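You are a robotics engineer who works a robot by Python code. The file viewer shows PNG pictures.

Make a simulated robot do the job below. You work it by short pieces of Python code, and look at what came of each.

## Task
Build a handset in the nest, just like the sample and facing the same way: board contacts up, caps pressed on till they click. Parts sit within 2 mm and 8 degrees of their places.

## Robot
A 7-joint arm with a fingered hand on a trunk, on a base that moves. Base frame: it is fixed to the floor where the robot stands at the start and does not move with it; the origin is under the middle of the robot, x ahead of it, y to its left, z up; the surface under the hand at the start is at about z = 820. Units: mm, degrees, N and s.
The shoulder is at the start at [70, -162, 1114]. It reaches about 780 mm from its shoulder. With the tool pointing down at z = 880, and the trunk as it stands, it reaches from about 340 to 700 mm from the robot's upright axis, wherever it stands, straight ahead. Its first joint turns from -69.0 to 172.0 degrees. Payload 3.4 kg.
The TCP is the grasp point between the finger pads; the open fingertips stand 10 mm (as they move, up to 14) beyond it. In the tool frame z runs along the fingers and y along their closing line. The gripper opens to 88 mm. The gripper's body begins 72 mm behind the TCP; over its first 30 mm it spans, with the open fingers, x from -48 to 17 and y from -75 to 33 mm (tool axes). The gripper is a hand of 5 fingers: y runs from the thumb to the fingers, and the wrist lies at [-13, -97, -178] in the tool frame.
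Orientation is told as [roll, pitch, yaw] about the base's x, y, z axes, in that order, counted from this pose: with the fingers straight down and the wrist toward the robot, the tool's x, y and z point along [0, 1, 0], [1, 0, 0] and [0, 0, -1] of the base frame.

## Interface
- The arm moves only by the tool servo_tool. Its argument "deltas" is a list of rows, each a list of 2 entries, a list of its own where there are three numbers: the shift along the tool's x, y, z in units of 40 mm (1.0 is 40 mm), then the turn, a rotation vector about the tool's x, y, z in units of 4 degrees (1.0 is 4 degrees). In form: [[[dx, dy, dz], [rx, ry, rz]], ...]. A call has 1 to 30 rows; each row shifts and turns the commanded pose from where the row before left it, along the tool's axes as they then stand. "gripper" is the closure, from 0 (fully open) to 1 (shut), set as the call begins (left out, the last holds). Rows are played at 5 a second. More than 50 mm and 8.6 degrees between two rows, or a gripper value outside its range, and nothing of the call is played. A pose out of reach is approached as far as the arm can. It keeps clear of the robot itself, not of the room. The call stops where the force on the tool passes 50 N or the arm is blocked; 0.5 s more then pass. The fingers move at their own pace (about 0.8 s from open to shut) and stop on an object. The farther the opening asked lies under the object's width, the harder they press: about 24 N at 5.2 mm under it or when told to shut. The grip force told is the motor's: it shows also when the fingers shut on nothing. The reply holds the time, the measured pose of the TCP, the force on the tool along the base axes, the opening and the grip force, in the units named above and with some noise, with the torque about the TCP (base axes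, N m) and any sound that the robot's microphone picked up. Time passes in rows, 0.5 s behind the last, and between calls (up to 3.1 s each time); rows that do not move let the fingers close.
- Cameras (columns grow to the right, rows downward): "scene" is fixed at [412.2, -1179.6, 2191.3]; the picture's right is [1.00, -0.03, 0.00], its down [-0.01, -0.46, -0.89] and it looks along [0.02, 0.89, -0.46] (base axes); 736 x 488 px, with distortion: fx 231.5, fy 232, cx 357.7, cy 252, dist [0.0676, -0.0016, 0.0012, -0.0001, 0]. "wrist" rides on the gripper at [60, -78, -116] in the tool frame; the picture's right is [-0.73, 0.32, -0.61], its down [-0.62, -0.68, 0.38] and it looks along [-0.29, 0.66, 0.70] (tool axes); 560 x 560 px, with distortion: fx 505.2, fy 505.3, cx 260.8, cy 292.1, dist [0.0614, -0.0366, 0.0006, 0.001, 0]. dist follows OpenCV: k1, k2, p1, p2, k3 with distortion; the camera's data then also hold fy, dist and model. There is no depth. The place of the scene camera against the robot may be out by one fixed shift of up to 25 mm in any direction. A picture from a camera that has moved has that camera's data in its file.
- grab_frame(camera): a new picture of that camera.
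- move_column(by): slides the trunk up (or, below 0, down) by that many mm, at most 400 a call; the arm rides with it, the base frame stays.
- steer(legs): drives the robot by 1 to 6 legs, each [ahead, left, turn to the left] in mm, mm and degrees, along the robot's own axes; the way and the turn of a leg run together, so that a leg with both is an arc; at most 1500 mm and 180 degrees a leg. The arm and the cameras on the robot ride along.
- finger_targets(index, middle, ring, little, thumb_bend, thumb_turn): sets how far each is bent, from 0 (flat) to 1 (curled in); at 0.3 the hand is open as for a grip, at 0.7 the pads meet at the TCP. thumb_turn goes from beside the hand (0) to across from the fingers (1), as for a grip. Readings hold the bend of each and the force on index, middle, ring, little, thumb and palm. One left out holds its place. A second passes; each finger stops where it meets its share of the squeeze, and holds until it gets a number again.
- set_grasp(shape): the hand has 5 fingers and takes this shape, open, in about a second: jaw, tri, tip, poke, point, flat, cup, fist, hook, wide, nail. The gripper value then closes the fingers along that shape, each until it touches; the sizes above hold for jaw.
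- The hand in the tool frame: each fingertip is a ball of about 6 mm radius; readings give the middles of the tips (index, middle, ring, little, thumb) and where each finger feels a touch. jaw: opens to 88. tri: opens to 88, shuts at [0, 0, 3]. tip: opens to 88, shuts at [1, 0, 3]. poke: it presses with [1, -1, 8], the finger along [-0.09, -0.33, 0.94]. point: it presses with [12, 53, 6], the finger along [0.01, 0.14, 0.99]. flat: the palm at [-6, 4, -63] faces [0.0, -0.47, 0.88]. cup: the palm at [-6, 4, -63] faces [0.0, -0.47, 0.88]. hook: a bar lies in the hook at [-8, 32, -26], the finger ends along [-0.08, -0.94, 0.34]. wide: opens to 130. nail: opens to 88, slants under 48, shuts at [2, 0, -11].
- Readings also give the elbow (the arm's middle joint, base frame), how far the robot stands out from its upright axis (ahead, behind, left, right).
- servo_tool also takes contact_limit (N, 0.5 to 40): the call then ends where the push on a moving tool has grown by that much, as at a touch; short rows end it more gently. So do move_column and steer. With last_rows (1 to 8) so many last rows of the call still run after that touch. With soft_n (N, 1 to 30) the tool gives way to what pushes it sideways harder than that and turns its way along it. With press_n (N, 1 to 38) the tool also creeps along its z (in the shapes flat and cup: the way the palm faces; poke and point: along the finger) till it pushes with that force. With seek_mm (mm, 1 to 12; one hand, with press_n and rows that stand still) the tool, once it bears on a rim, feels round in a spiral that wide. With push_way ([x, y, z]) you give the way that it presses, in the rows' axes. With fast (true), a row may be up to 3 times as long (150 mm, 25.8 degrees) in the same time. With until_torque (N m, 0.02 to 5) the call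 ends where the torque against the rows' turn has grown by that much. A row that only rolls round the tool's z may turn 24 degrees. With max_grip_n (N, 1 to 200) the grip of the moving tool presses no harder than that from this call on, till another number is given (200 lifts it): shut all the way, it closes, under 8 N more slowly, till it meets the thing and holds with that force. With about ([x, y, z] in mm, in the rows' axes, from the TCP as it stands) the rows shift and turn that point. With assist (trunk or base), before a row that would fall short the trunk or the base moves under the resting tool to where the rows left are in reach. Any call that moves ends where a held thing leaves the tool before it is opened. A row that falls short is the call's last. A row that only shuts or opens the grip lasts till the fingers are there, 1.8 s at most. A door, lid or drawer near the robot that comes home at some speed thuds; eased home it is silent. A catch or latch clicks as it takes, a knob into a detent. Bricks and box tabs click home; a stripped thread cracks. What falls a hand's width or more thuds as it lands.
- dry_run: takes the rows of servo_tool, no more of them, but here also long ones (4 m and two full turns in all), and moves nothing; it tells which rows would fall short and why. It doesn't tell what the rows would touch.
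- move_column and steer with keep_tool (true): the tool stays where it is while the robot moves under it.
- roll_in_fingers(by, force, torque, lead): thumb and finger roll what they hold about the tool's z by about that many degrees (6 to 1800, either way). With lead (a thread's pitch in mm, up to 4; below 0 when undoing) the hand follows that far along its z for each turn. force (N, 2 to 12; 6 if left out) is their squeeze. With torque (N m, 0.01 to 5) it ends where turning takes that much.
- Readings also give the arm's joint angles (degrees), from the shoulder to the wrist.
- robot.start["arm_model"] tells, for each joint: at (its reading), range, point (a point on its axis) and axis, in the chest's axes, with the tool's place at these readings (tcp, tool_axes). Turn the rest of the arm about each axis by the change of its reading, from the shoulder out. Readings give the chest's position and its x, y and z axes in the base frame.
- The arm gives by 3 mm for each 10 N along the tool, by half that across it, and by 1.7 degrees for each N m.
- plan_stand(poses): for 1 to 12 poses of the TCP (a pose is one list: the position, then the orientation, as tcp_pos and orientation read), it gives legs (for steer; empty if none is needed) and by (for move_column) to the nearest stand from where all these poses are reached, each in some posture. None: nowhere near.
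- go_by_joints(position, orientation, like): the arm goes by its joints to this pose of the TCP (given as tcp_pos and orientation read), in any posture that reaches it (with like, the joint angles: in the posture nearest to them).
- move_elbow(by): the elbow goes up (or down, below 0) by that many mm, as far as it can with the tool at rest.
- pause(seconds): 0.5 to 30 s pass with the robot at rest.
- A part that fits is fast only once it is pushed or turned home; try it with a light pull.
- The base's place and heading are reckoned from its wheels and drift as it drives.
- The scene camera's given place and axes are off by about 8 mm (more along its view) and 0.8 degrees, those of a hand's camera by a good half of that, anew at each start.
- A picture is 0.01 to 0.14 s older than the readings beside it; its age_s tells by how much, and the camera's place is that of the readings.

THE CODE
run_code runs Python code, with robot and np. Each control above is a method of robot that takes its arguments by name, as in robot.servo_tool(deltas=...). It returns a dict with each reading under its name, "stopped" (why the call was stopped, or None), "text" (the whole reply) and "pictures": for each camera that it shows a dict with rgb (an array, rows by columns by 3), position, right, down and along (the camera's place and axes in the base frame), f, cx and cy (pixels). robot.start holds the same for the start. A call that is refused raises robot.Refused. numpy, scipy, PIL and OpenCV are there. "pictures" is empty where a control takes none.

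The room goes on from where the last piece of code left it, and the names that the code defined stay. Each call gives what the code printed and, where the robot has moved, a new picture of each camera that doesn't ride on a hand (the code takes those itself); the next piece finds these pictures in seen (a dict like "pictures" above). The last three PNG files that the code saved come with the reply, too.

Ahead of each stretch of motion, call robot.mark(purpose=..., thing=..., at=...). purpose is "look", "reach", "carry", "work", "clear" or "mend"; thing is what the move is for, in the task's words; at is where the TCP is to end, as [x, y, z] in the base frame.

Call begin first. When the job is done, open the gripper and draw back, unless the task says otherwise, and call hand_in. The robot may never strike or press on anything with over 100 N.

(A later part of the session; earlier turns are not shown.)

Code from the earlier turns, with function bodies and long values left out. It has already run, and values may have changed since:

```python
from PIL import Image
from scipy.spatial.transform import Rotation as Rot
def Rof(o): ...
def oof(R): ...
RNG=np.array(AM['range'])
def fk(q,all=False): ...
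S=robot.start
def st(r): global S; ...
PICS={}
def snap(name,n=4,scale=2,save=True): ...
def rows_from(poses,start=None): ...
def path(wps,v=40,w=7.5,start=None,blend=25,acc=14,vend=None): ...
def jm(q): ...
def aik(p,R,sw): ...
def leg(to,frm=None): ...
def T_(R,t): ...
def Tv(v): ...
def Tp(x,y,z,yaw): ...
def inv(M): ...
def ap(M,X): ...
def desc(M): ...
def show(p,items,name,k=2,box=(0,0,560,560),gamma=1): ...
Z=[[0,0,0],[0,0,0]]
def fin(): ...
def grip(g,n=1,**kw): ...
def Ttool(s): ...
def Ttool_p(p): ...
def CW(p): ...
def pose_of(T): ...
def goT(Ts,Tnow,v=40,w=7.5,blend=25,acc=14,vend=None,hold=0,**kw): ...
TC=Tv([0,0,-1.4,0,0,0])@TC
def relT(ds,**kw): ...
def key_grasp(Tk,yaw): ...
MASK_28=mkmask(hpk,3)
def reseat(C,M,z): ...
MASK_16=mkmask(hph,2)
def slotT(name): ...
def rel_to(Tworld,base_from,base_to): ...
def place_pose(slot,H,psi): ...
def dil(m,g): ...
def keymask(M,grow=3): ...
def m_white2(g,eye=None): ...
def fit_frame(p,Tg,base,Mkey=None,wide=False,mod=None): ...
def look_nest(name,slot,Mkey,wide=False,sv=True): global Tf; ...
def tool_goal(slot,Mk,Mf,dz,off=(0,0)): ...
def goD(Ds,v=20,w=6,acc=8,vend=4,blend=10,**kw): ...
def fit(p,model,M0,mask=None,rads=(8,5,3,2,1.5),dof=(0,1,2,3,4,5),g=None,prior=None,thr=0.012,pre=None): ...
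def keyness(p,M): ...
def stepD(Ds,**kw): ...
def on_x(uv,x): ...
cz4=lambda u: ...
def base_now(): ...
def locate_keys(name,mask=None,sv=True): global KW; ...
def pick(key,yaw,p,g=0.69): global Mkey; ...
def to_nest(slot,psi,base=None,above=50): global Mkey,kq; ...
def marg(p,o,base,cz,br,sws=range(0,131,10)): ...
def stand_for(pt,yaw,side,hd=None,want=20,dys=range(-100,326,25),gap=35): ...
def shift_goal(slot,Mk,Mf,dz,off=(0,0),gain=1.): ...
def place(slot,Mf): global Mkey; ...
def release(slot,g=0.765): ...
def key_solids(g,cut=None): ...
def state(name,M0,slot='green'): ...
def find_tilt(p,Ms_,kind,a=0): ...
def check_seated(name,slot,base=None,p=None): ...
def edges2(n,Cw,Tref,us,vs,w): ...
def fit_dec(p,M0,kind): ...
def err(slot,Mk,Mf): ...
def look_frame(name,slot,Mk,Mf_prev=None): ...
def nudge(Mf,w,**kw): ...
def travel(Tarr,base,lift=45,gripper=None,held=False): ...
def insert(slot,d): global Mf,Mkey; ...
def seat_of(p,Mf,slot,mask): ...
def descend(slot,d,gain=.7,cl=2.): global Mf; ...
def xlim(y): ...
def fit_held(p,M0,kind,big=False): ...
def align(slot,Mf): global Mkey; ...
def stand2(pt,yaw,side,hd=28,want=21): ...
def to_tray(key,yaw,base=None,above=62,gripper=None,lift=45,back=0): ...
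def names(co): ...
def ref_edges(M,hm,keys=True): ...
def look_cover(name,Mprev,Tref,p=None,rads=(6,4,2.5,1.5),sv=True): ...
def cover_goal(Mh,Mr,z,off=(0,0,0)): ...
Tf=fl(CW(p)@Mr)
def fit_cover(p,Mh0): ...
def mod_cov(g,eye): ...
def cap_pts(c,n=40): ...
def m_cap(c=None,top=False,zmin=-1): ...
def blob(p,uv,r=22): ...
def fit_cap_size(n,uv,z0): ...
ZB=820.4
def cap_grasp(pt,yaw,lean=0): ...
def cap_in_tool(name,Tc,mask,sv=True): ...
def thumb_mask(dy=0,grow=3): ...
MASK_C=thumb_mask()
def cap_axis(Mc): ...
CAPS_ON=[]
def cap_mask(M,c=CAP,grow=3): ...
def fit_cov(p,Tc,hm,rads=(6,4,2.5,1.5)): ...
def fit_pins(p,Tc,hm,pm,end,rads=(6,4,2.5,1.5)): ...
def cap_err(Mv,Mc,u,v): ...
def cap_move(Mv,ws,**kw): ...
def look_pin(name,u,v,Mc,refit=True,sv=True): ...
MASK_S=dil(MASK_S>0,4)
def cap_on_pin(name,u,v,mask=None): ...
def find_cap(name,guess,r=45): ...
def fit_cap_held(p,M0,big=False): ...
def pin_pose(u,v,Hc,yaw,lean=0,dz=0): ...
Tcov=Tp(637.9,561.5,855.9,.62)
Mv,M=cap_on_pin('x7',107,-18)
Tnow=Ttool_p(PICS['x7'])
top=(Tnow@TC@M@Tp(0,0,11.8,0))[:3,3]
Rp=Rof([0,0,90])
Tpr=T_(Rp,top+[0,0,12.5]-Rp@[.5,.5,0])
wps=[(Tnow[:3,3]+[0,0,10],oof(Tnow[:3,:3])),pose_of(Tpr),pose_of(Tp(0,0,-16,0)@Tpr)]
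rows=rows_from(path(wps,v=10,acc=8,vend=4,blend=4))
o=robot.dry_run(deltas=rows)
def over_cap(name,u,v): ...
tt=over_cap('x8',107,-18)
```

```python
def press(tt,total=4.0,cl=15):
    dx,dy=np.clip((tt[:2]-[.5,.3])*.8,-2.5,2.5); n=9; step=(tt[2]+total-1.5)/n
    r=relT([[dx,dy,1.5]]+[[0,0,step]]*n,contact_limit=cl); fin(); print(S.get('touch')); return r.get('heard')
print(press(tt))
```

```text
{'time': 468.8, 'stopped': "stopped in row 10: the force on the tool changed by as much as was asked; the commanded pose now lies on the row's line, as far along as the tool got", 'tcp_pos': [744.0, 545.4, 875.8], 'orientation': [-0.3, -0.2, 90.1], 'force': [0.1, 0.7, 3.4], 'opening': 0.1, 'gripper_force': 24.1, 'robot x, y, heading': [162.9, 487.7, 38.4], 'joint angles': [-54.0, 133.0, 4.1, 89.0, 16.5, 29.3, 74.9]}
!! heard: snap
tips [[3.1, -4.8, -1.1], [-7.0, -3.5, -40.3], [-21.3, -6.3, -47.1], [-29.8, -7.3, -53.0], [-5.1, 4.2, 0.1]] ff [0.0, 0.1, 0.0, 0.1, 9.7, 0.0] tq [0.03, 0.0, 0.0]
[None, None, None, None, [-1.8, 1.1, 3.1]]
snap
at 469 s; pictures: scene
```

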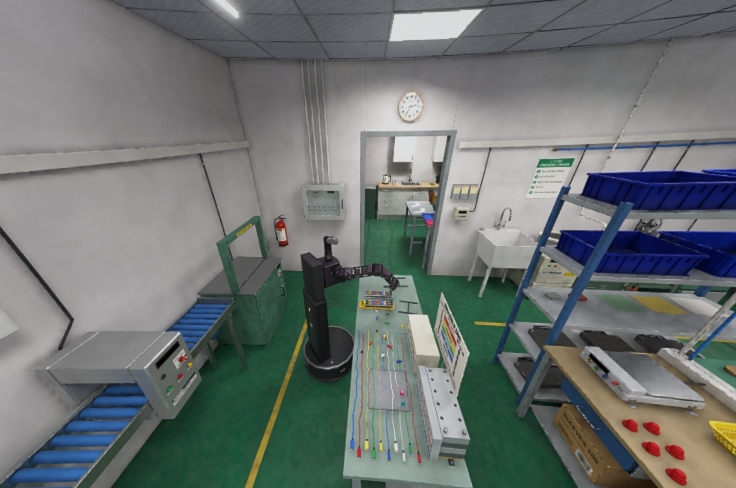

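```python
def pull_test(name,u,v,rise):
    relT([[0,0,-rise]])
    grip(.76,max_grip_n=5)
    Mv,M=cap_on_pin(name,u,v); h=desc(TC@M)
    assert abs(h[0])<4 and abs(h[1])<4.5
    relT([[(h[0]-.6)*.8,(h[1]+.4)*.8,3],[0,0,h[2]-10.8-3]],contact_limit=3)
    grip(1.0,max_grip_n=5); print(S.get('touch'))
    r=st(robot.servo_tool(deltas=[[[0,0,-1.3/40],[0,0,0]]]*2+[Z]*2)); fin(); print('mean',r.get('mean force'),r.get('heard'))
    p=snap(name+'p',n=1,save=False); C=CW(p)
    cm=cap_mask(inv(TC)@Tv([.6,-.4,11.5,180,0,0]),grow=9); Mv,inf=fit_pins(p,Tcov,MASK_C|MASK_16|cm,MASK_C|cm,np.sign(u)); print('cover',desc(C@Mv),inf['mad'],'cover z in tool',(TC@Mv@Tp(u,v,0,0))[:3,3].round(2))
    M,i2=fit(p,m_cap(),Mv@Tp(u,v,.8,0),MASK_C,dof=(0,1,2),rads=(7,4,2.5,1.5),prior=[.25,.25,3,1,1,1]); print('cap',desc(inv(Mv)@M)[:3],i2['mad'])
    show(p,[(Mv,inf['E']),(Mv@Tp(u,v,.8,0),m_cap())],name+'p',k=4,box=(60,260,340,560),gamma=.6)
pull_test('x9',107,-18,4.5)
```

```text
{'time': 469.6, 'stopped': None, 'tcp_pos': [746.1, 545.8, 879.4], 'orientation': [-0.2, -0.1, 90.1], 'force': [-0.1, 0.7, 0.1], 'opening': 0.1, 'gripper_force': 24.0, 'robot x, y, heading': [162.9, 487.7, 38.4], 'joint angles': [-53.2, 133.2, 3.6, 89.4, 16.4, 29.4, 75.3]}
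{'time': 470.8, 'stopped': None, 'tcp_pos': [746.2, 545.8, 879.3], 'orientation': [-0.2, -0.1, 90.1], 'force': [-0.4, -0.6, -0.1], 'opening': 18.7, 'gripper_force': 0.1, 'robot x, y, heading': [162.9, 487.7, 38.4], 'joint angles': [-53.2, 133.2, 3.6, 89.4, 16.4, 29.4, 75.3]}
tips [[-1.0, 16.0, 3.6], [-6.3, -3.6, -40.0], [-20.8, -6.1, -46.0], [-30.3, -5.7, -52.5], [-0.6, -17.1, 2.9]] ff [0.0, 0.0, 0.1, 0.1, 0.1, 0.0] tq [0.0, 0.03, 0.0]
x9 cover [638.75 557.8  860.78   0.     0.     0.79] 0.207 0.87 cap [105.83 -16.79   0.19] 0.28 0.74 46 in tool [ 0.71 -3.09 17.96]
{'time': 471.7, 'stopped': None, 'tcp_pos': [744.8, 541.7, 869.8], 'orientation': [-0.2, -0.1, 90.1], 'force': [0.3, -0.7, 0.2], 'opening': 18.8, 'gripper_force': 0.0, 'robot x, y, heading': [162.9, 487.7, 38.4], 'joint angles': [-54.6, 132.5, 4.2, 88.8, 16.4, 29.2, 74.4]}
{'time': 472.9, 'stopped': None, 'tcp_pos': [745.9, 542.4, 870.6], 'orientation': [-0.2, -0.1, 90.1], 'force': [-0.4, 2.2, 1.2], 'opening': 10.5, 'gripper_force': 4.2, 'robot x, y, heading': [162.9, 487.7, 38.4], 'joint angles': [-54.6, 132.5, 4.3, 88.9, 16.4, 29.2, 74.4]}
tips [[1.7, 11.6, 3.5], [-6.9, -4.2, -42.0], [-20.8, -5.3, -48.1], [-29.8, -6.2, -54.0], [0.3, -8.2, 1.2]] ff [3.7, 0.0, 0.0, 0.0, 1.6, 0.1] tq [0.03, 0.02, 0.01]
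[[0.3, 7.9, 5.3], None, None, None, [-1.3, -5.0, 4.6]]
{'time': 474.2, 'stopped': None, 'tcp_pos': [744.8, 543.2, 873.2], 'orientation': [-0.2, -0.1, 90.1], 'force': [0.0, 2.5, 0.8], 'opening': 9.6, 'gripper_force': 4.4, 'robot x, y, heading': [162.9, 487.7, 38.4], 'joint angles': [-54.2, 132.6, 4.0, 89.0, 16.4, 29.3, 74.6]}
tips [[0.5, 9.3, 2.5], [-7.0, -2.9, -46.7], [-21.0, -4.0, -53.7], [-30.7, -5.1, -58.0], [0.7, -7.1, 1.2]] ff [3.7, 0.0, 0.1, 0.0, 2.0, 0.0] tq [0.0, 0.03, 0.01]
mean [-0.3, 2.25, 0.69] None
cover [638.21 561.54 856.17  -0.     0.     0.58] 0.053 cover z in tool [-1.13  0.98 17.47]
cap [106.85 -17.87   0.52] 0.102
at 474 s; pictures: scene, x9.png, x9p.png
```

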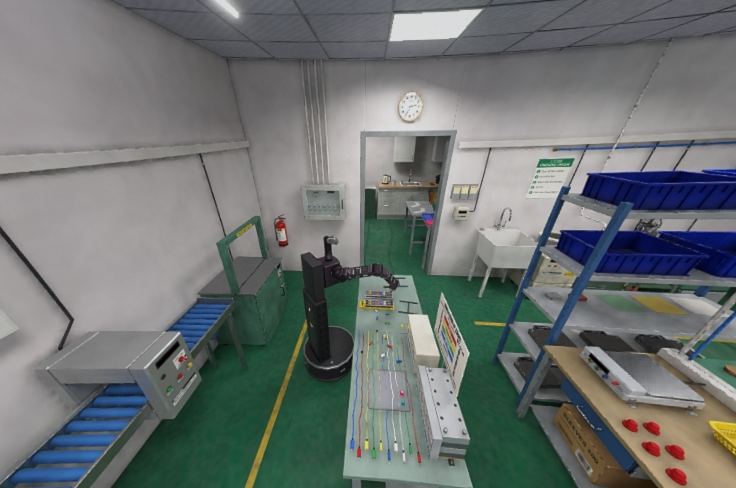

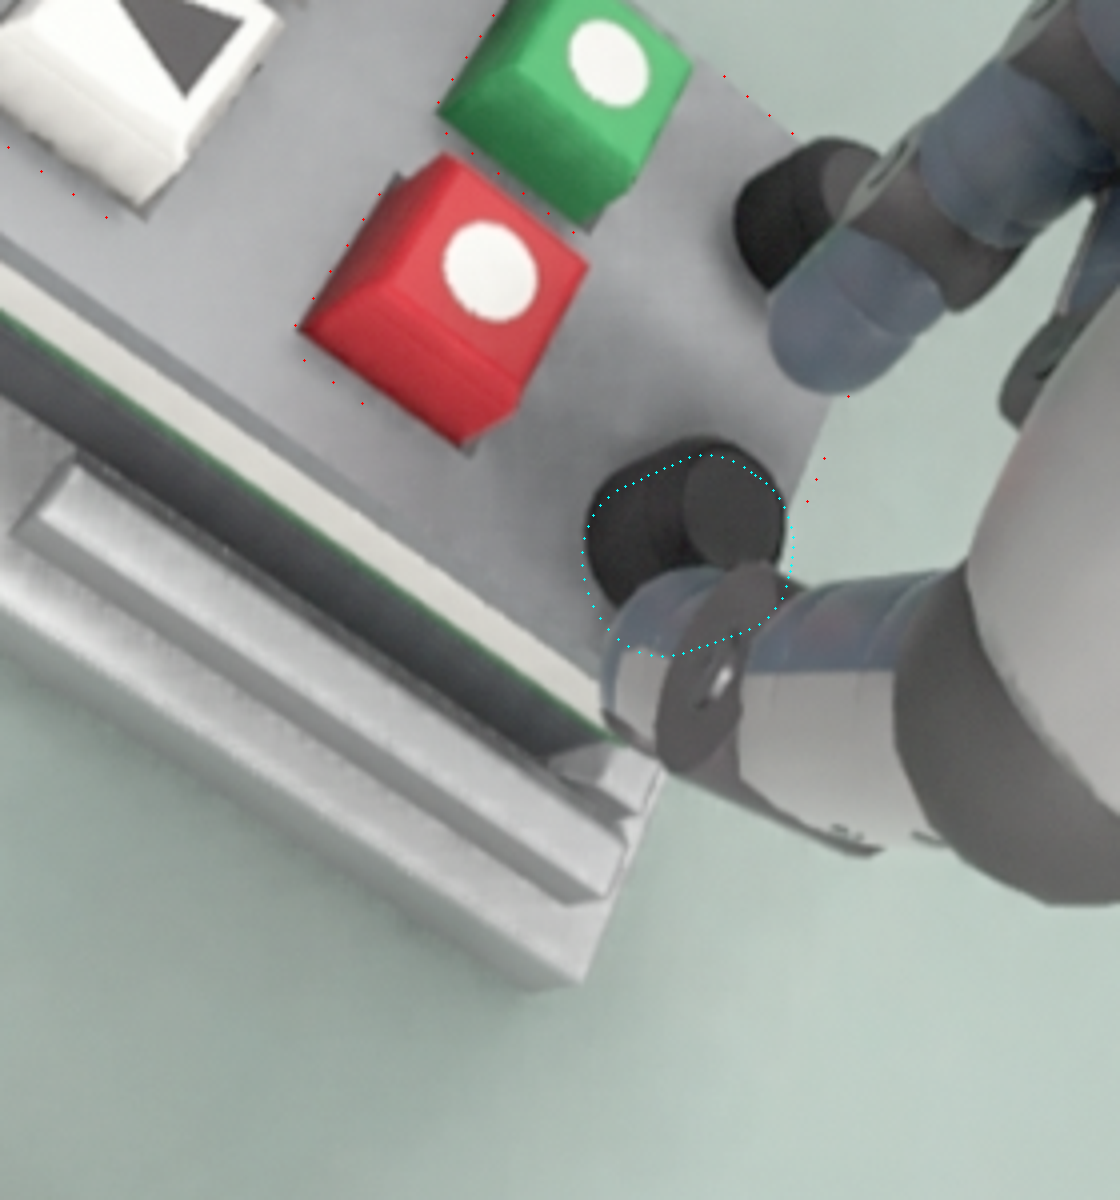

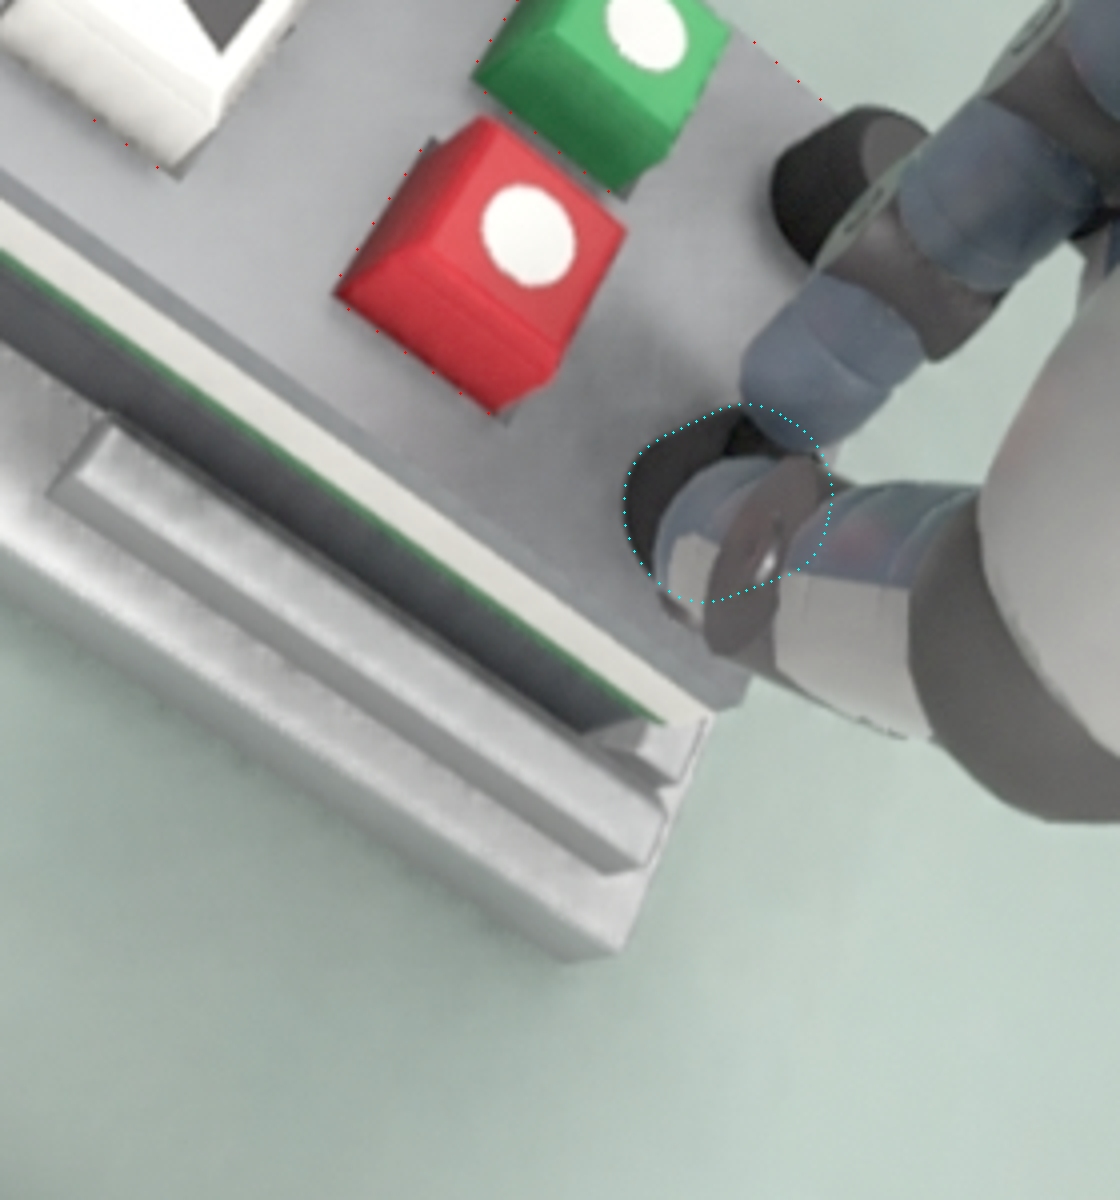

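```python
CAPS_ON.append((107,-18))
c1=np.array([621,140,ZB]); c2=np.array([513,-50,ZB]); nL=ap(Tcov,[[-107,18,10]])[0]; nR=ap(Tcov,[[-107,-18,10]])[0]
def mg(pt,yaw,b,cz,br): return min(marg([pt[0],pt[1],z],[0,0,yaw],b,cz,br,range(20,111,15))[0] for z in (pt[2],pt[2]+55))
import time; t0=time.time(); out=[]
for cz in (1141,1250):
  for hd in (38,20):
    for bx in (20,70,120):
      for by in (250,330,410):
        b=[bx,by,hd]
        mp=min(mg(nL,90,b,cz,-1),mg(nR,90,b,cz,-1))
        if mp<12: continue
        m1=max((mg(c1+[0,0,10],y,b,cz,-1),y) for y in (-30,10,50,80)); m2=max((mg(c2+[0,0,10],y,b,cz,-1),y) for y in (-40,0,40,70))
        out.append((round(min(mp,m1[0],m2[0])),cz,b,round(mp),np.round(m1),np.round(m2)))
out.sort(key=lambda o:-o[0])
for o in out[:14]: print(o)
print(time.time()-t0,RNG)
```

```text
(34, 1141, [20, 410, 20], 34, array([34., 10.]), array([ 34., -40.]))
(30, 1141, [20, 330, 20], 35, array([34., 10.]), array([ 30., -40.]))
(30, 1141, [70, 330, 20], 32, array([33., 50.]), array([30., 40.]))
(29, 1141, [120, 250, 20], 29, array([35., 80.]), array([31., 70.]))
(27, 1141, [70, 250, 20], 28, array([34., 50.]), array([27., 70.]))
(26, 1141, [120, 330, 20], 33, array([27., 80.]), array([26., 40.]))
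(26, 1250, [70, 410, 20], 35, array([34., 50.]), array([ 26., -40.]))
(24, 1141, [120, 410, 20], 27, array([26., 10.]), array([ 24., -40.]))
(23, 1250, [120, 330, 20], 33, array([33., 80.]), array([ 23., -40.]))
(22, 1141, [20, 330, 38], 33, array([26., 10.]), array([ 22., -40.]))
(22, 1141, [20, 250, 20], 22, array([34., 50.]), array([25.,  0.]))
(22, 1250, [20, 250, 38], 34, array([31., 80.]), array([ 22., -40.]))
(20, 1141, [20, 410, 38], 33, array([ 36., -30.]), array([ 20., -40.]))
(20, 1250, [20, 330, 38], 34, array([ 21., -30.]), array([ 20., -40.]))
9.259819746017456 [[ -66.  170.]
 [ -23.  147.]
 [-147.  147.]
 [   2.  144.]
 [-164.  164.]
 [ -81.   81.]
 [-172.  172.]]
at 474 s; pictures: none, as the robot has not moved
```

```python
def tour(b,y1,y2,yp=90):
    bn=base_now(); up=lambda T,z: Tp(0,0,z,0)@T
    A=cap_grasp(c1,y1); B=cap_grasp(c2,y2); P1=T_(Rof([0,0,yp]),nR); P2=T_(Rof([0,0,yp]),nL)
    seq=[up(Ttool(S),45)]+[rel_to(T,bn,b) for T in (up(A,75),A,up(A,65),up(P2,35),P2,up(P2,40),up(B,60),B,up(B,65),up(P1,35),P1)]
    rows=rows_from([(T[:3,3],T[:3,:3]) for T in seq]); 
    try: return robot.dry_run(deltas=rows)['text'][:600]
    except Exception as ex: return str(ex)
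for b,y1,y2 in [([70,330,20],50,40),([120,250,20],80,70),([20,410,20],10,-40)]: print(b,tour(b,y1,y2))
```

```text
[70, 330, 20] would fall short: row 5, 6, 7, 8, 11, 12 (row 5: joint 2, 7 at its end (1 is at the shoulder); short by 164.0 mm and 14.0 degrees; another posture of the arm reaches the last pose; with assist the robot looks for a place from which the rows are in reach)
fingertips at the last pose, as now bent (base frame): [[530.0, 843.0, 863.0], [542.0, 834.0, 913.0], [555.0, 837.0, 920.0], [565.0, 839.0, 924.0], [536.0, 828.0, 865.0]]
[120, 250, 20] would fall short: row 5, 6, 7, 8, 11, 12 (row 5: joint 2, 7 at its end (1 is at the shoulder); short by 223.0 mm and 4.0 degrees; another posture of the arm reaches the last pose; with assist the robot looks for a place from which the rows are in reach)
fingertips at the last pose, as now bent (base frame): [[457.0, 904.0, 863.0], [469.0, 894.0, 913.0], [482.0, 897.0, 920.0], [492.0, 899.0, 924.0], [463.0, 888.0, 865.0]]
[20, 410, 20] would fall short: row 5, 6, 7, 8, 11, 12 (row 5: joint 1, 2 at its end (1 is at the shoulder); short by 67.0 mm and 12.0 degrees; another posture of the arm reaches the last pose; with assist the robot looks for a place from which the rows are in reach)
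fingertips at the last pose, as now bent (base frame): [[603.0, 784.0, 863.0], [614.0, 774.0, 913.0], [628.0, 777.0, 920.0], [638.0, 779.0, 924.0], [609.0, 768.0, 865.0]]
at 474 s; pictures: scene
```

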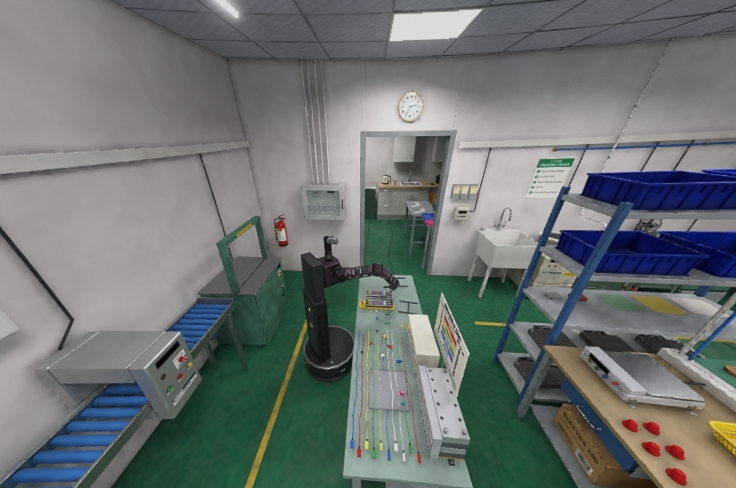

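```python
def chestT():
    return T_(np.array(S['chest axes']).T,S['chest position'])
def solve(T,sw,br):
    L=inv(chestT())@T; return [q for q in aik(L[:3,3],L[:3,:3],sw) if np.sign(q[5])==br]
def fkw(q):
    p_,R_,pts,_=fk(q,True); Tc=chestT(); return Tc@T_(R_,p_),ap(Tc,pts)
HP=np.array([[0,17,9],[0,-17,9],[-48,33,-72],[17,33,-72],[-48,-75,-72],[17,-75,-72],[80,-78,-110],[-42,15,-25]],float)
qn=np.array(S['joint angles']); print(desc(fkw(qn)[0]),S['tcp_pos'])
bnew=[70,330,20]
Tstart=Tp(0,0,55,0)@Ttool(S)
qs=min([q for sw in range(0,60,2) for q in solve(Tstart,sw,1)],key=lambda q:np.abs(q-qn).sum()); print('start',qs.round())
Tend=rel_to(Tp(0,0,95,0)@cap_grasp(c1,50),base_now(),bnew); print(pose_of(Tend))
for sw in (20,35,50,65,80):
    for q in solve(Tend,sw,-1):
        P=[]; low=1e9
        for t in np.linspace(0,1,21):
            T,pts=fkw(qs+t*(q-qs)); P.append(T[:3,3]); low=min(low,ap(T,HP)[:,2].min())
        P=np.array(P); print(sw,q.round(),'margin',jm(q).min().round(),'tcp range',P.min(0).round(),P.max(0).round(),'low',round(low),'len',np.linalg.norm(np.diff(P,axis=0),axis=1).sum().round())
```

```text
[ 743.96  543.35  871.35  179.96    0.3  -179.82] [744.8, 543.2, 873.2]
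start [-44. 136.  -3.  91.  16.  34.  79.]
(array([745.98293238, 481.22573978, 925.9       ]), array([ 0. ,  0. , 68.4]))
20 [ -34.  137.  -20.  102. -137.  -23. -113.] margin 10.0 tcp range [745. 473. 914.] [857. 543. 960.] low 900 len 301.0
35 [ -29.  127.  -13.  102. -177.  -18.  -80.] margin -13.0 tcp range [745. 469. 915.] [862. 543. 973.] low 901 len 339.0
50 [-26. 116.  -5. 102. 142. -22. -45.] margin 22.0 tcp range [745. 472. 925.] [835. 555. 965.] low 916 len 244.0
65 [-27. 106.   6. 102. 118. -32. -28.] margin 39.0 tcp range [745. 476. 926.] [837. 555. 965.] low 917 len 244.0
80 [ 131.   85. -141.  102.  104.  -43.  -20.] margin 6.0 tcp range [745. 266. 885.] [ 854.  543. 1035.] low 874 len 662.0
80 [-49.  95.  39. 102. 104. -43. -20.] margin 17.0 tcp range [745. 481. 923.] [830. 574. 948.] low 914 len 231.0
at 474 s; pictures: none, as the robot has not moved
```

```python
robot.mark(purpose='clear',thing='cap',at=[745,543,928])
st(robot.servo_tool(deltas=[[[0,0,-2/40],[0,0,0]],[[0,0,-8/40],[0,0,0]],[[0,0,-20/40],[0,0,0]],[[0,0,-17/40],[0,0,0]],[[0,0,-8/40],[0,0,0]]],gripper=.73))
p=snap('x10',n=1,save=False); C=CW(p)
Mv,inf=fit_pins(p,Tcov,MASK_28|MASK_16,MASK_28,1); print(desc(C@Mv),inf['mad'],inf['inl'],inf['n']); it_=[(Mv,inf['E'])]
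for u,v in CAPS_ON:
    M,i2=fit(p,m_cap(),Mv@Tp(u,v,.7,0),MASK_28&MASK_16,dof=(0,1,2),rads=(4,2.5,1.5),prior=[.2,.2,3,1,1,1]); print((u,v),desc(inv(Mv)@M)[:3],i2['mad'],i2['n']); it_.append((M,m_cap()))
show(p,it_,'x10')
robot.mark(purpose='reach',thing='cap',at=cap_grasp(c1,50)[:3,3].tolist())
pe,oe=pose_of(Tend); st(robot.go_by_joints(position=pe.tolist(),orientation=oe.tolist(),like=[-27,103,8,102,113,-35,-25])); print(S['elbow'])
print(tour(bnew,50,40))
```

```text
{'time': 475.7, 'stopped': None, 'tcp_pos': [745.3, 543.0, 928.3], 'orientation': [-0.2, -0.1, 90.1], 'force': [0.0, 0.1, 0.5], 'opening': 23.5, 'gripper_force': 0.0, 'robot x, y, heading': [162.9, 487.7, 38.4], 'joint angles': [-43.6, 136.1, -2.3, 91.6, 15.8, 33.6, 79.6]}
[638.89 560.74 855.44  -0.     0.     0.58] 0.111 1.0 92
(107, 18) [106.78  18.01   0.67] 0.058 61
(107, -18) [106.66 -17.97   0.85] 0.06 56
{'time': 478.7, 'stopped': None, 'tcp_pos': [746.5, 480.9, 924.8], 'orientation': [-0.1, 0.1, 68.2], 'force': [-1.1, 0.5, 0.0], 'opening': 23.9, 'gripper_force': 0.0, 'robot x, y, heading': [162.9, 487.7, 38.4], 'joint angles': [-28.2, 103.1, 10.0, 102.6, 112.4, -34.2, -23.7]}
[553.3, 205.6, 1195.2]
would fall short: row 5, 6, 7, 8, 11, 12 (row 5: joint 1, 2 at its end (1 is at the shoulder); short by 136.0 mm and 12.0 degrees; another posture of the arm reaches the last pose; with assist the robot looks for a place from which the rows are in reach)
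fingertips at the last pose, as now bent (base frame): [[526.0, 851.0, 865.0], [539.0, 834.0, 908.0], [554.0, 835.0, 915.0], [562.0, 837.0, 920.0], [537.0, 817.0, 866.0]]
at 479 s; pictures: scene, x10.png
```

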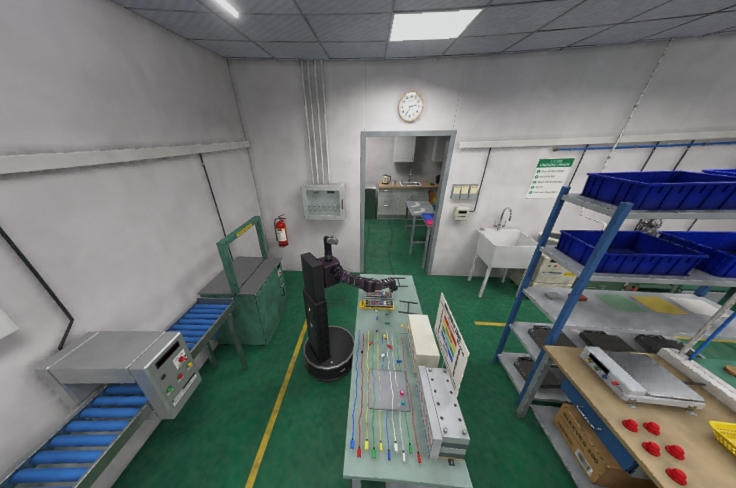

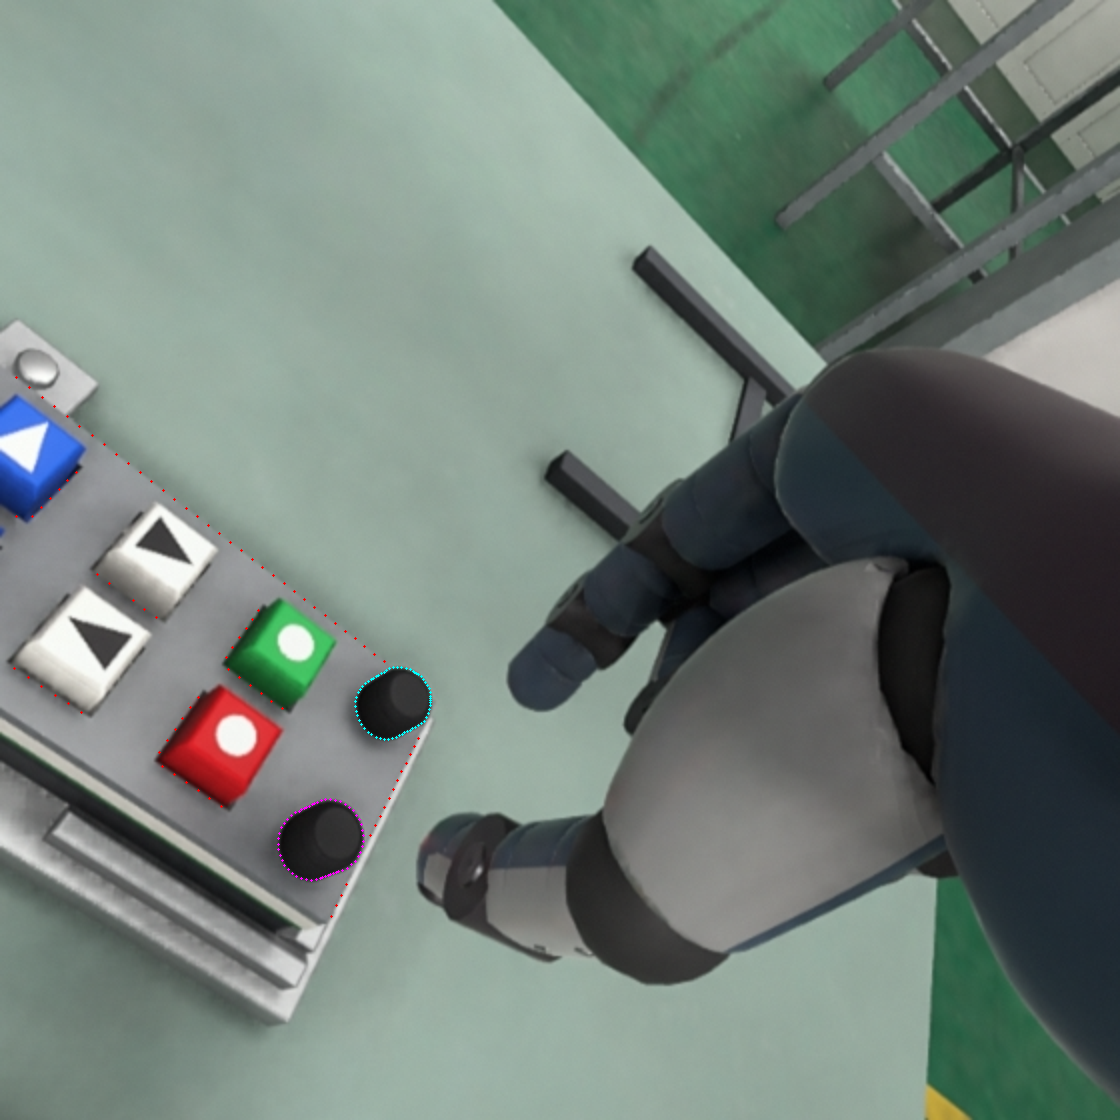

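```python
def mg2(pt,yaw,b,cz):
    out=[]
    for z in (pt[2],pt[2]+60):
        Rb=Rot.from_euler('z',b[2],degrees=True).as_matrix(); pl=Rb.T@(np.array([pt[0],pt[1],z])-[b[0],b[1],cz]); Rl=Rb.T@Rof([0,0,yaw]); best=-99
        for sw in (65,80,95,110):
            for q in aik(pl,Rl,sw):
                if q[5]<0 and q[1]<85: best=max(best,min(jm(q).min(),q[3]-20,abs(q[5])-10))
        out.append(best)
    return min(out)
out=[]
for cz in (1290,):
  for hd in (28,15):
    for bx in (40,80,120):
      for by in (300,350,400,450):
        b=[bx,by,hd]; mp=min(mg2(nL,90,b,cz),mg2(nR,90,b,cz))
        if mp<12: continue
        m1=max((mg2(c1+[0,0,10],y,b,cz),y) for y in (-30,0,30,60)); m2=max((mg2(c2+[0,0,10],y,b,cz),y) for y in (-60,-30,0,30))
        out.append((round(min(mp,m1[0],m2[0])),cz,b,round(mp),np.round(m1),np.round(m2)))
out.sort(key=lambda o:-o[0])
for o in out[:14]: print(o)
```

```text
(31, 1290, [40, 400, 15], 32, array([31.,  0.]), array([ 34., -30.]))
(31, 1290, [40, 450, 15], 31, array([ 34., -30.]), array([ 32., -60.]))
(31, 1290, [80, 400, 15], 31, array([34.,  0.]), array([31., 30.]))
(31, 1290, [80, 450, 15], 32, array([32., 30.]), array([31.,  0.]))
(30, 1290, [80, 350, 15], 31, array([34.,  0.]), array([30.,  0.]))
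(29, 1290, [40, 350, 15], 29, array([33.,  0.]), array([ 34., -30.]))
(29, 1290, [120, 450, 15], 32, array([34., 60.]), array([29.,  0.]))
(27, 1290, [40, 450, 28], 31, array([ 35., -30.]), array([ 27., -30.]))
(27, 1290, [120, 400, 15], 31, array([33.,  0.]), array([27.,  0.]))
(26, 1290, [40, 300, 28], 31, array([34.,  0.]), array([26., 30.]))
(26, 1290, [40, 400, 28], 32, array([32., 30.]), array([26.,  0.]))
(26, 1290, [120, 300, 15], 26, array([32., 60.]), array([26.,  0.]))
(26, 1290, [120, 350, 15], 30, array([34.,  0.]), array([26.,  0.]))
(25, 1290, [40, 350, 28], 31, array([33.,  0.]), array([ 25., -30.]))
at 479 s; pictures: none, as the robot has not moved
```

```python
import inspect
print(c1,c2,nL,nR,ZB,CAPS_ON)
print(desc(Tcov))
```

```text
[621.  140.  820.4] [513.  -50.  820.4] [530.71148957 578.34111733 865.9       ] [531.10103946 542.34322501 865.9       ] 820.4 [(107, 18), (107, -18)]
[637.9  561.5  855.9    0.     0.     0.62]
at 479 s; pictures: none, as the robot has not moved
```

```python
ps=robot.grab_frame(camera='scene')['pictures']['scene']
im=Image.fromarray(ps['rgb']); im.resize((1472,976),Image.BICUBIC).save('sc.png')
im.crop((330,130,480,260)).resize((1200,1040),Image.BICUBIC).save('sc2.png')
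p=snap('w0',n=1)
print(HP)
print(desc(Tf))
```

```text
[[   0.   17.    9.]
 [   0.  -17.    9.]
 [ -48.   33.  -72.]
 [  17.   33.  -72.]
 [ -48.  -75.  -72.]
 [  17.  -75.  -72.]
 [  80.  -78. -110.]
 [ -42.   15.  -25.]]
[639.24 560.64 851.91   0.     0.     0.76]
at 479 s; pictures: sc.png, sc2.png, w0.png
```

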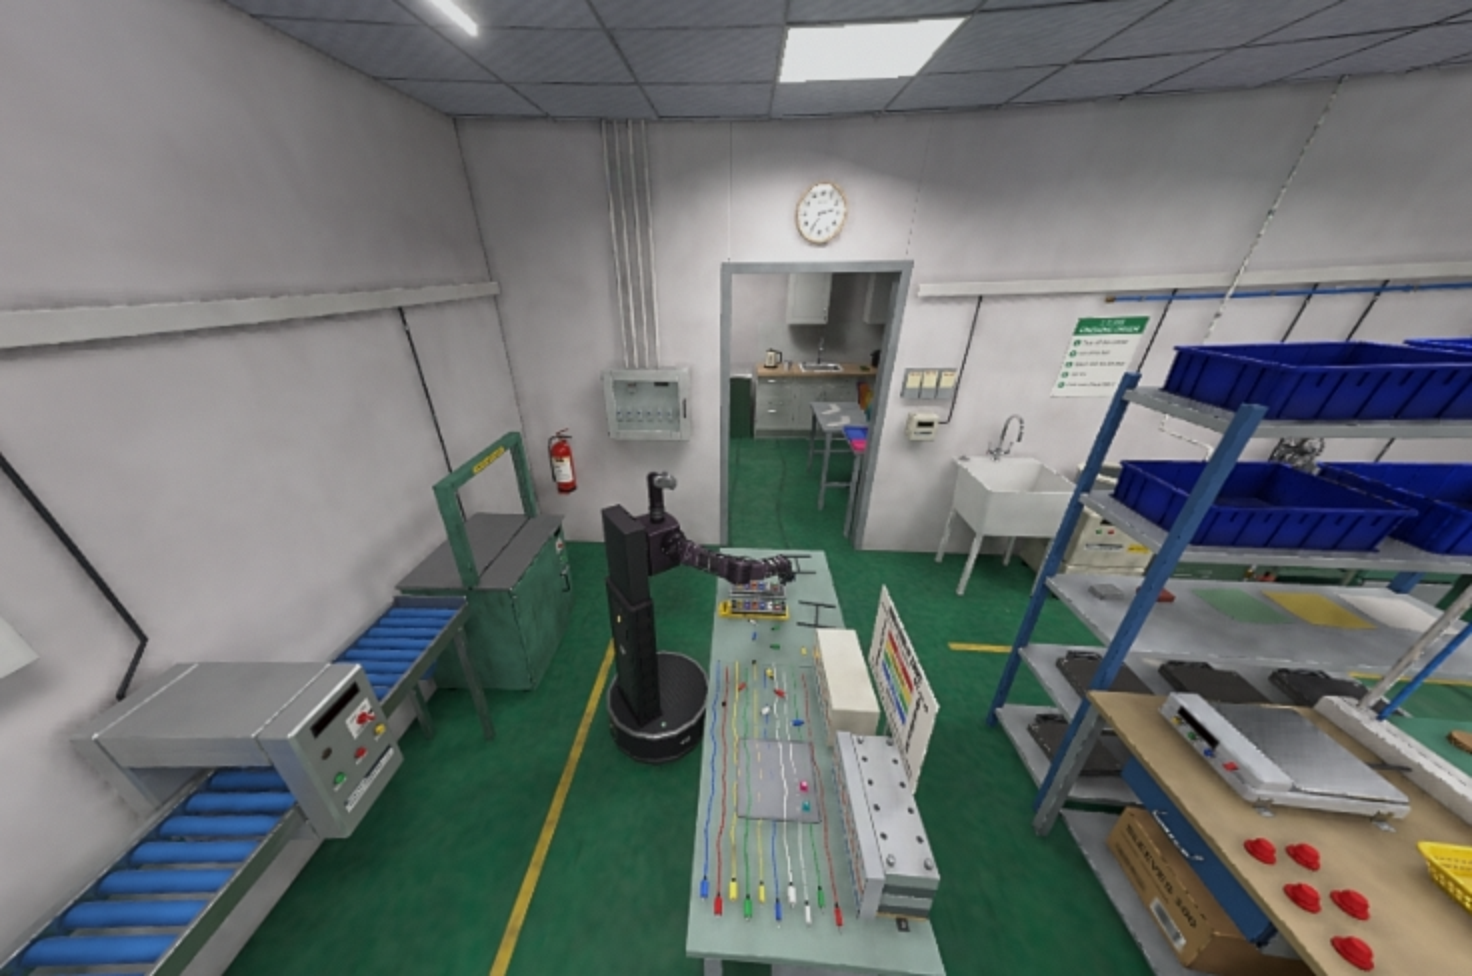

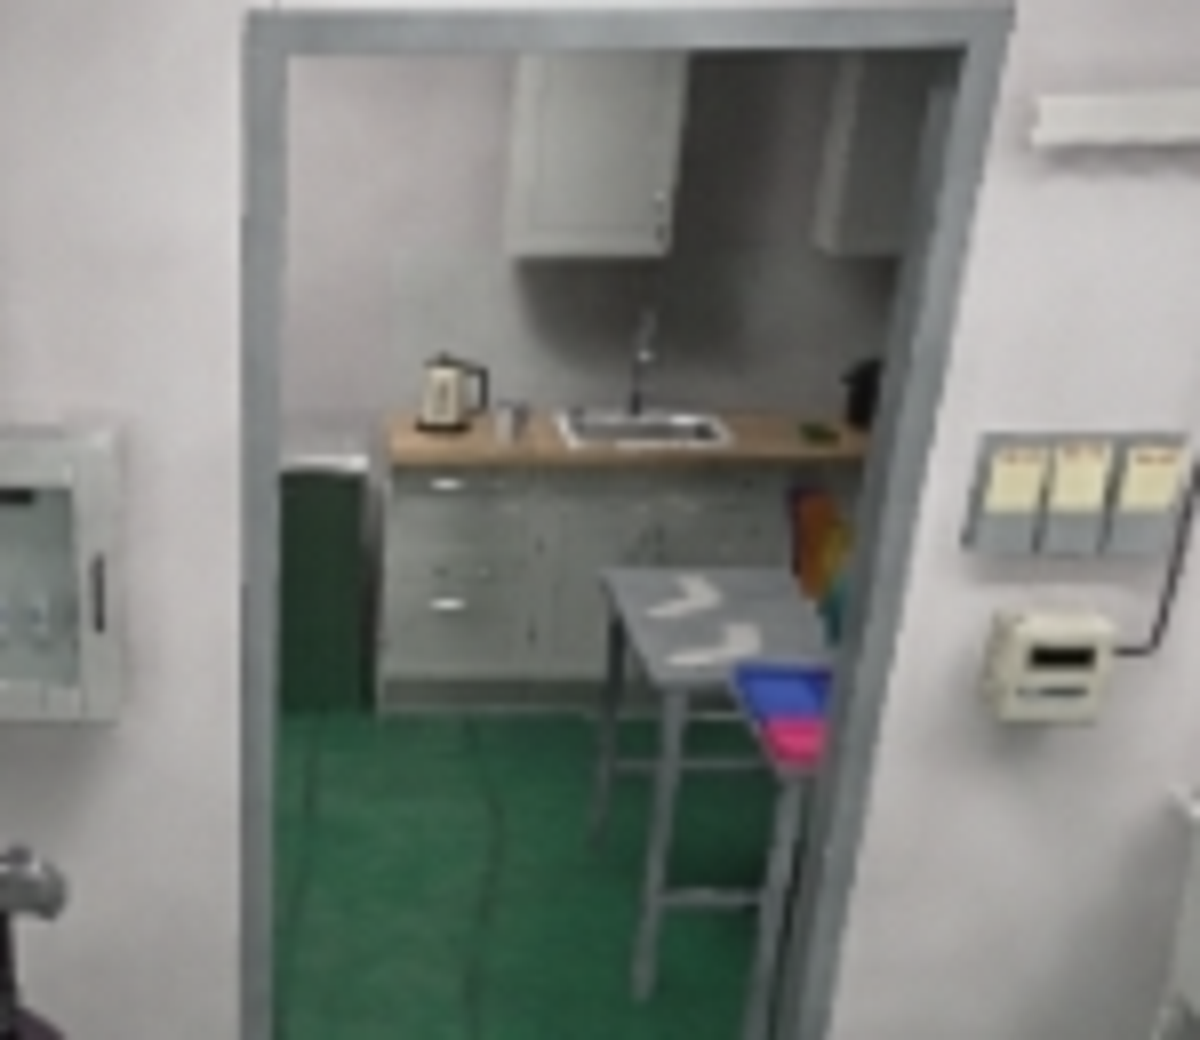

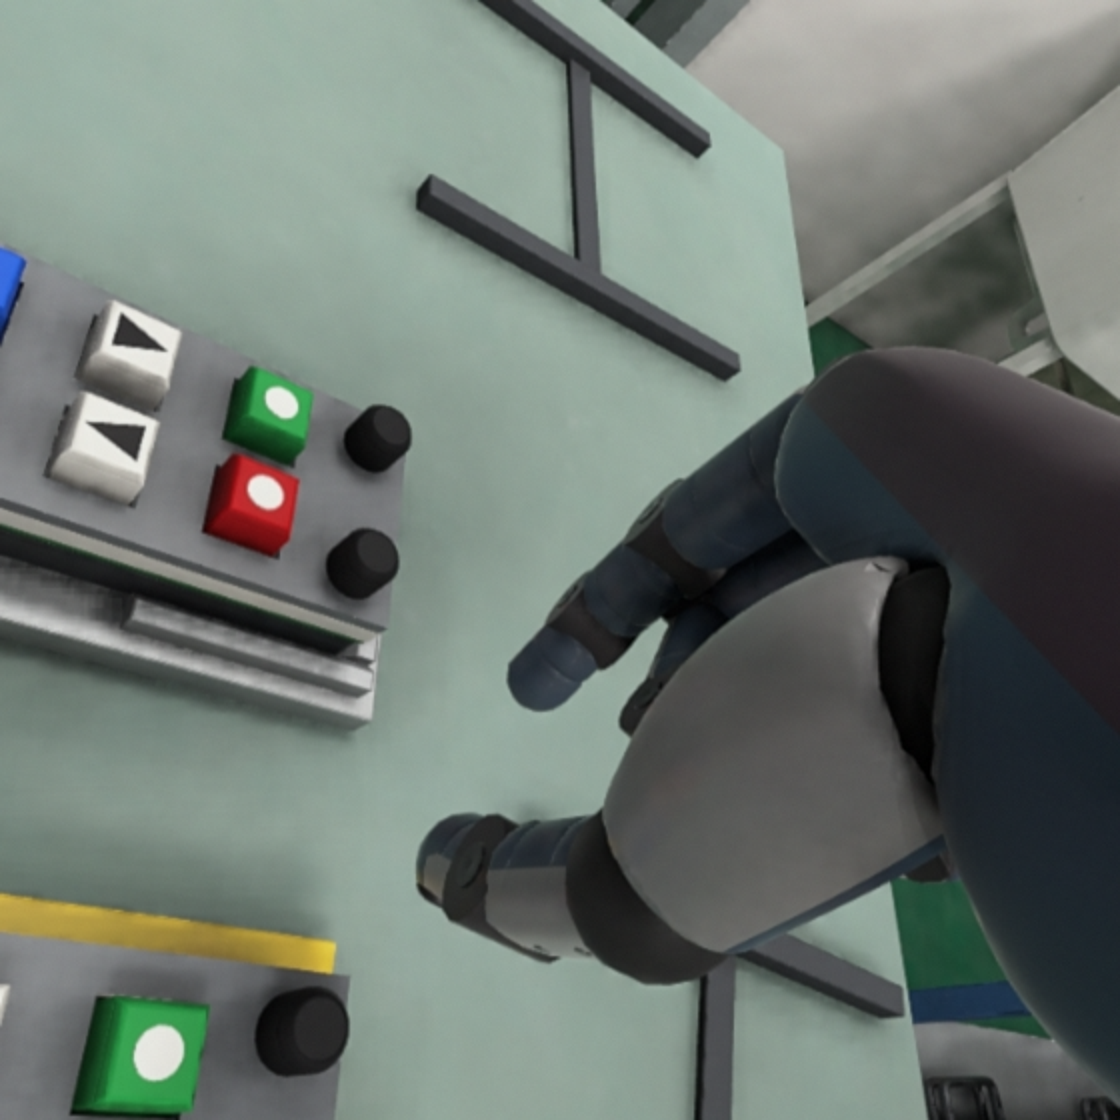

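```python
print([ (j['range']) for j in robot.start['arm_model']['joints']] if 'joints' in robot.start['arm_model'] else robot.start['arm_model'])
def ikat(T,b,cz,sw,br=-1):
    L=inv(Tp(b[0],b[1],cz,b[2]))@T
    return [q for q in aik(L[:3,3],L[:3,:3],sw) if np.sign(q[5])==br]
bN=(80,450,15)
Tarr=rel_to(Ttool(S),bN,base_now()); print(desc(Tarr),pose_of(Tarr))
for cz in (1140,1215,1290):
    for sw in (60,80,95,110):
        print(cz,sw,[np.round(q) for q in ikat(Tarr,bN,cz,sw)])
for nm,T in (('c1',Tp(0,0,60,0)@cap_grasp(c1,30)),('c1',cap_grasp(c1,30)),('nL',T_(Rof([0,0,90]),nL)),('nR',T_(Rof([0,0,90]),nR)),('c2',cap_grasp(c2,0))):
    for sw in (65,80,95,110):
        print(nm,sw,[np.round(q) for q in ikat(T,bN,1290,sw)])
```

```text
{'at': [128.39, 45.31, -100.16, 98.46, -90.4, 80.81, -126.94], 'range': [[-66.0, 170.0], [-23.0, 147.0], [-147.0, 147.0], [2.0, 144.0], [-164.0, 164.0], [-81.0, 81.0], [-172.0, 172.0]], 'point': [[69.2, -93.2, 0.2], [69.2, -159.8, 0.3], [120.2, -225.6, 41.0], [258.1, -359.4, 144.2], [324.0, -310.6, 176.8], [425.1, -170.4, 217.3], [458.3, -170.5, 173.4]], 'axis': [[0.0, -1.0, 0.0017], [0.6216, -0.0013, -0.7833], [0.5508, -0.7102, 0.4383], [-0.5137, 0.1254, 0.8488], [0.5696, 0.7896, 0.2281], [-0.638, 0.5997, -0.483], [0.6024, -0.0019, -0.7982]], 'slides': [False, False, False, False, False, False, False], 'tcp': [522.1, -158.2, 39.5], 'tool_axes': [[-0.0001, 1.0, -0.0024], [1.0, 0.0001, 0.0008], [0.0008, -0.0024, -1.0]]}
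[ 612.9   211.98  924.8  -179.9     0.1   134.8 ] (array([612.90099389, 211.98375957, 924.8       ]), array([-0.1,  0.1, 44.8]))
1140 60 [array([-27., 109.,   3., 101., 125., -28., -33.])]
1140 80 [array([ 127.,   85., -137.,  101.,  104.,  -44.,  -21.]), array([-53.,  95.,  43., 101., 104., -44., -21.])]
1140 95 [array([ 24.,  82., -25., 101.,  94., -56., -19.])]
1140 110 [array([ 13.,  72.,  -3., 101.,  85., -68., -19.])]
1215 60 [array([-56., 104.,  24.,  97., 118., -23., -33.])]
1215 80 [array([ 52.,  83., -70.,  97.,  98., -38., -24.])]
1215 95 [array([ 14.,  75., -21.,  97.,  88., -50., -23.])]
1215 110 [array([  7.,  65.,  -4.,  97.,  80., -62., -24.])]
1290 60 [array([  84.,   75., -122.,   89.,  118.,  -18.,  -40.])]
1290 80 [array([ 32.,  75., -57.,  89.,  96., -33., -30.])]
1290 95 [array([ 12.,  68., -26.,  89.,  86., -44., -30.])]
1290 110 [array([  6.,  58.,  -9.,  89.,  77., -55., -32.])]
c1 65 [array([ 45.,  77., -82.,  78., 113., -19., -35.])]
c1 80 [array([ 16.,  72., -41.,  78.,  96., -29., -29.])]
c1 95 [array([  4.,  65., -18.,  78.,  85., -39., -29.])]
c1 110 [array([  1.,  56.,  -3.,  78.,  76., -49., -31.])]
c1 65 [array([ 36.,  68., -75.,  66., 127., -18., -53.])]
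c1 80 [array([ 19.,  64., -47.,  66., 105., -25., -43.])]
c1 95 [array([ 10.,  58., -26.,  66.,  91., -34., -41.])]
c1 110 [array([  6.,  51., -10.,  66.,  79., -43., -42.])]
nL 65 [array([  77.,   24., -123.,   84.,   99.,  -15.,  -25.])]
nL 80 [array([  68.,   28., -107.,   84.,   87.,  -26.,  -23.])]
nL 95 [array([ 58.,  29., -90.,  84.,  79., -37., -26.])]
nL 110 [array([ 47.,  28., -74.,  84.,  71., -47., -30.])]
nR 65 [array([  77.,   30., -123.,   88.,  100.,  -16.,  -29.])]
nR 80 [array([  67.,   34., -105.,   88.,   88.,  -27.,  -27.])]
nR 95 [array([ 55.,  35., -87.,  88.,  80., -38., -30.])]
nR 110 [array([ 44.,  33., -69.,  88.,  72., -49., -33.])]
c2 65 [array([-27.,  69.,  -8.,  60., 130., -18., -53.])]
c2 80 [array([-28.,  62.,   6.,  60., 107., -25., -42.])]
c2 95 [array([-25.,  56.,  17.,  60.,  92., -33., -40.])]
c2 110 [array([-21.,  49.,  27.,  60.,  80., -41., -41.])]
at 479 s; pictures: none, as the robot has not moved
```

```python
qn=np.array(S['joint angles'])
Th=Tp(0,0,58,0)@cap_grasp(c1,30)
for sw in (85,95,100,105,110,120):
    qs=ikat(Th,bN,1140,sw)
    for q in qs:
        Tc=Tp(bN[0],bN[1],1140,bN[2]); lo=1e9; xs=[]
        for t in np.linspace(0,1,21):
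            p_,R_,pts,_=fk(qn+(q-qn)*t,True); T=Tc@T_(R_,p_); h=ap(T,HP); lo=min(lo,h[:,2].min()); xs.append(T[:3,3])
        xs=np.array(xs)
        print(sw,np.round(q),'lowest',round(lo),'mid',xs[10].round(), 'maxx',xs[:,0].max().round())
print(leg(bN))
```

```text
85 [ -9.  86.  -2.  94.  95. -44. -15.] lowest 880 mid [617. 168. 914.] maxx 621.0
95 [ -7.  79.   4.  94.  88. -52. -15.] lowest 880 mid [617. 166. 916.] maxx 621.0
100 [ -6.  76.   7.  94.  85. -56. -15.] lowest 880 mid [616. 165. 917.] maxx 621.0
105 [ -4.  73.   9.  94.  82. -60. -16.] lowest 880 mid [616. 164. 919.] maxx 621.0
110 [ -2.  69.  11.  94.  80. -63. -17.] lowest 880 mid [616. 162. 920.] maxx 621.0
120 [  1.  63.  15.  94.  74. -71. -18.] lowest 880 mid [616. 158. 923.] maxx 621.0
[-91.6353393881443, 3.5933649633825553, -23.4]
at 479 s; pictures: none, as the robot has not moved
```

```python
Tg=cap_grasp(c1,30)
robot.mark(purpose='reach',thing='cap',at=Tg[:3,3].round(1).tolist())
r=st(robot.steer(legs=[leg(bN)]))
assert not S['stopped']
Th=Tp(0,0,60,0)@Tg
qs=solve(Th,100,-1); print([q.round() for q in qs])
q=[q for q in qs if q[1]<85][0]
ph,oh=pose_of(Th)
r=st(robot.go_by_joints(position=ph.tolist(),orientation=list(map(float,oh)),like=q.tolist()))
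print(S['chest position'])
p=snap('w1',n=1)
```

```text
{'time': 480.7, 'stopped': None, 'tcp_pos': [616.0, 216.1, 925.4], 'orientation': [-0.1, 0.1, 45.2], 'force': [-1.4, 0.0, -0.6], 'opening': 23.9, 'gripper_force': 0.0, 'robot x, y, heading': [83.5, 446.6, 15.6], 'joint angles': [-28.2, 103.0, 10.0, 102.6, 112.3, -34.3, -23.7]}
[array([-11.,  76.,  12.,  96.,  84., -56., -14.])]
{'time': 482.1, 'stopped': None, 'tcp_pos': [621.4, 140.0, 891.4], 'orientation': [0.3, -0.1, 29.9], 'force': [-0.8, -0.3, -0.2], 'opening': 23.9, 'gripper_force': 0.1, 'robot x, y, heading': [83.5, 446.6, 15.6], 'joint angles': [-11.2, 75.0, 13.3, 96.4, 83.7, -57.1, -13.6]}
[82.5, 445.0, 1139.0]
at 482 s; pictures: scene, w1.png
```

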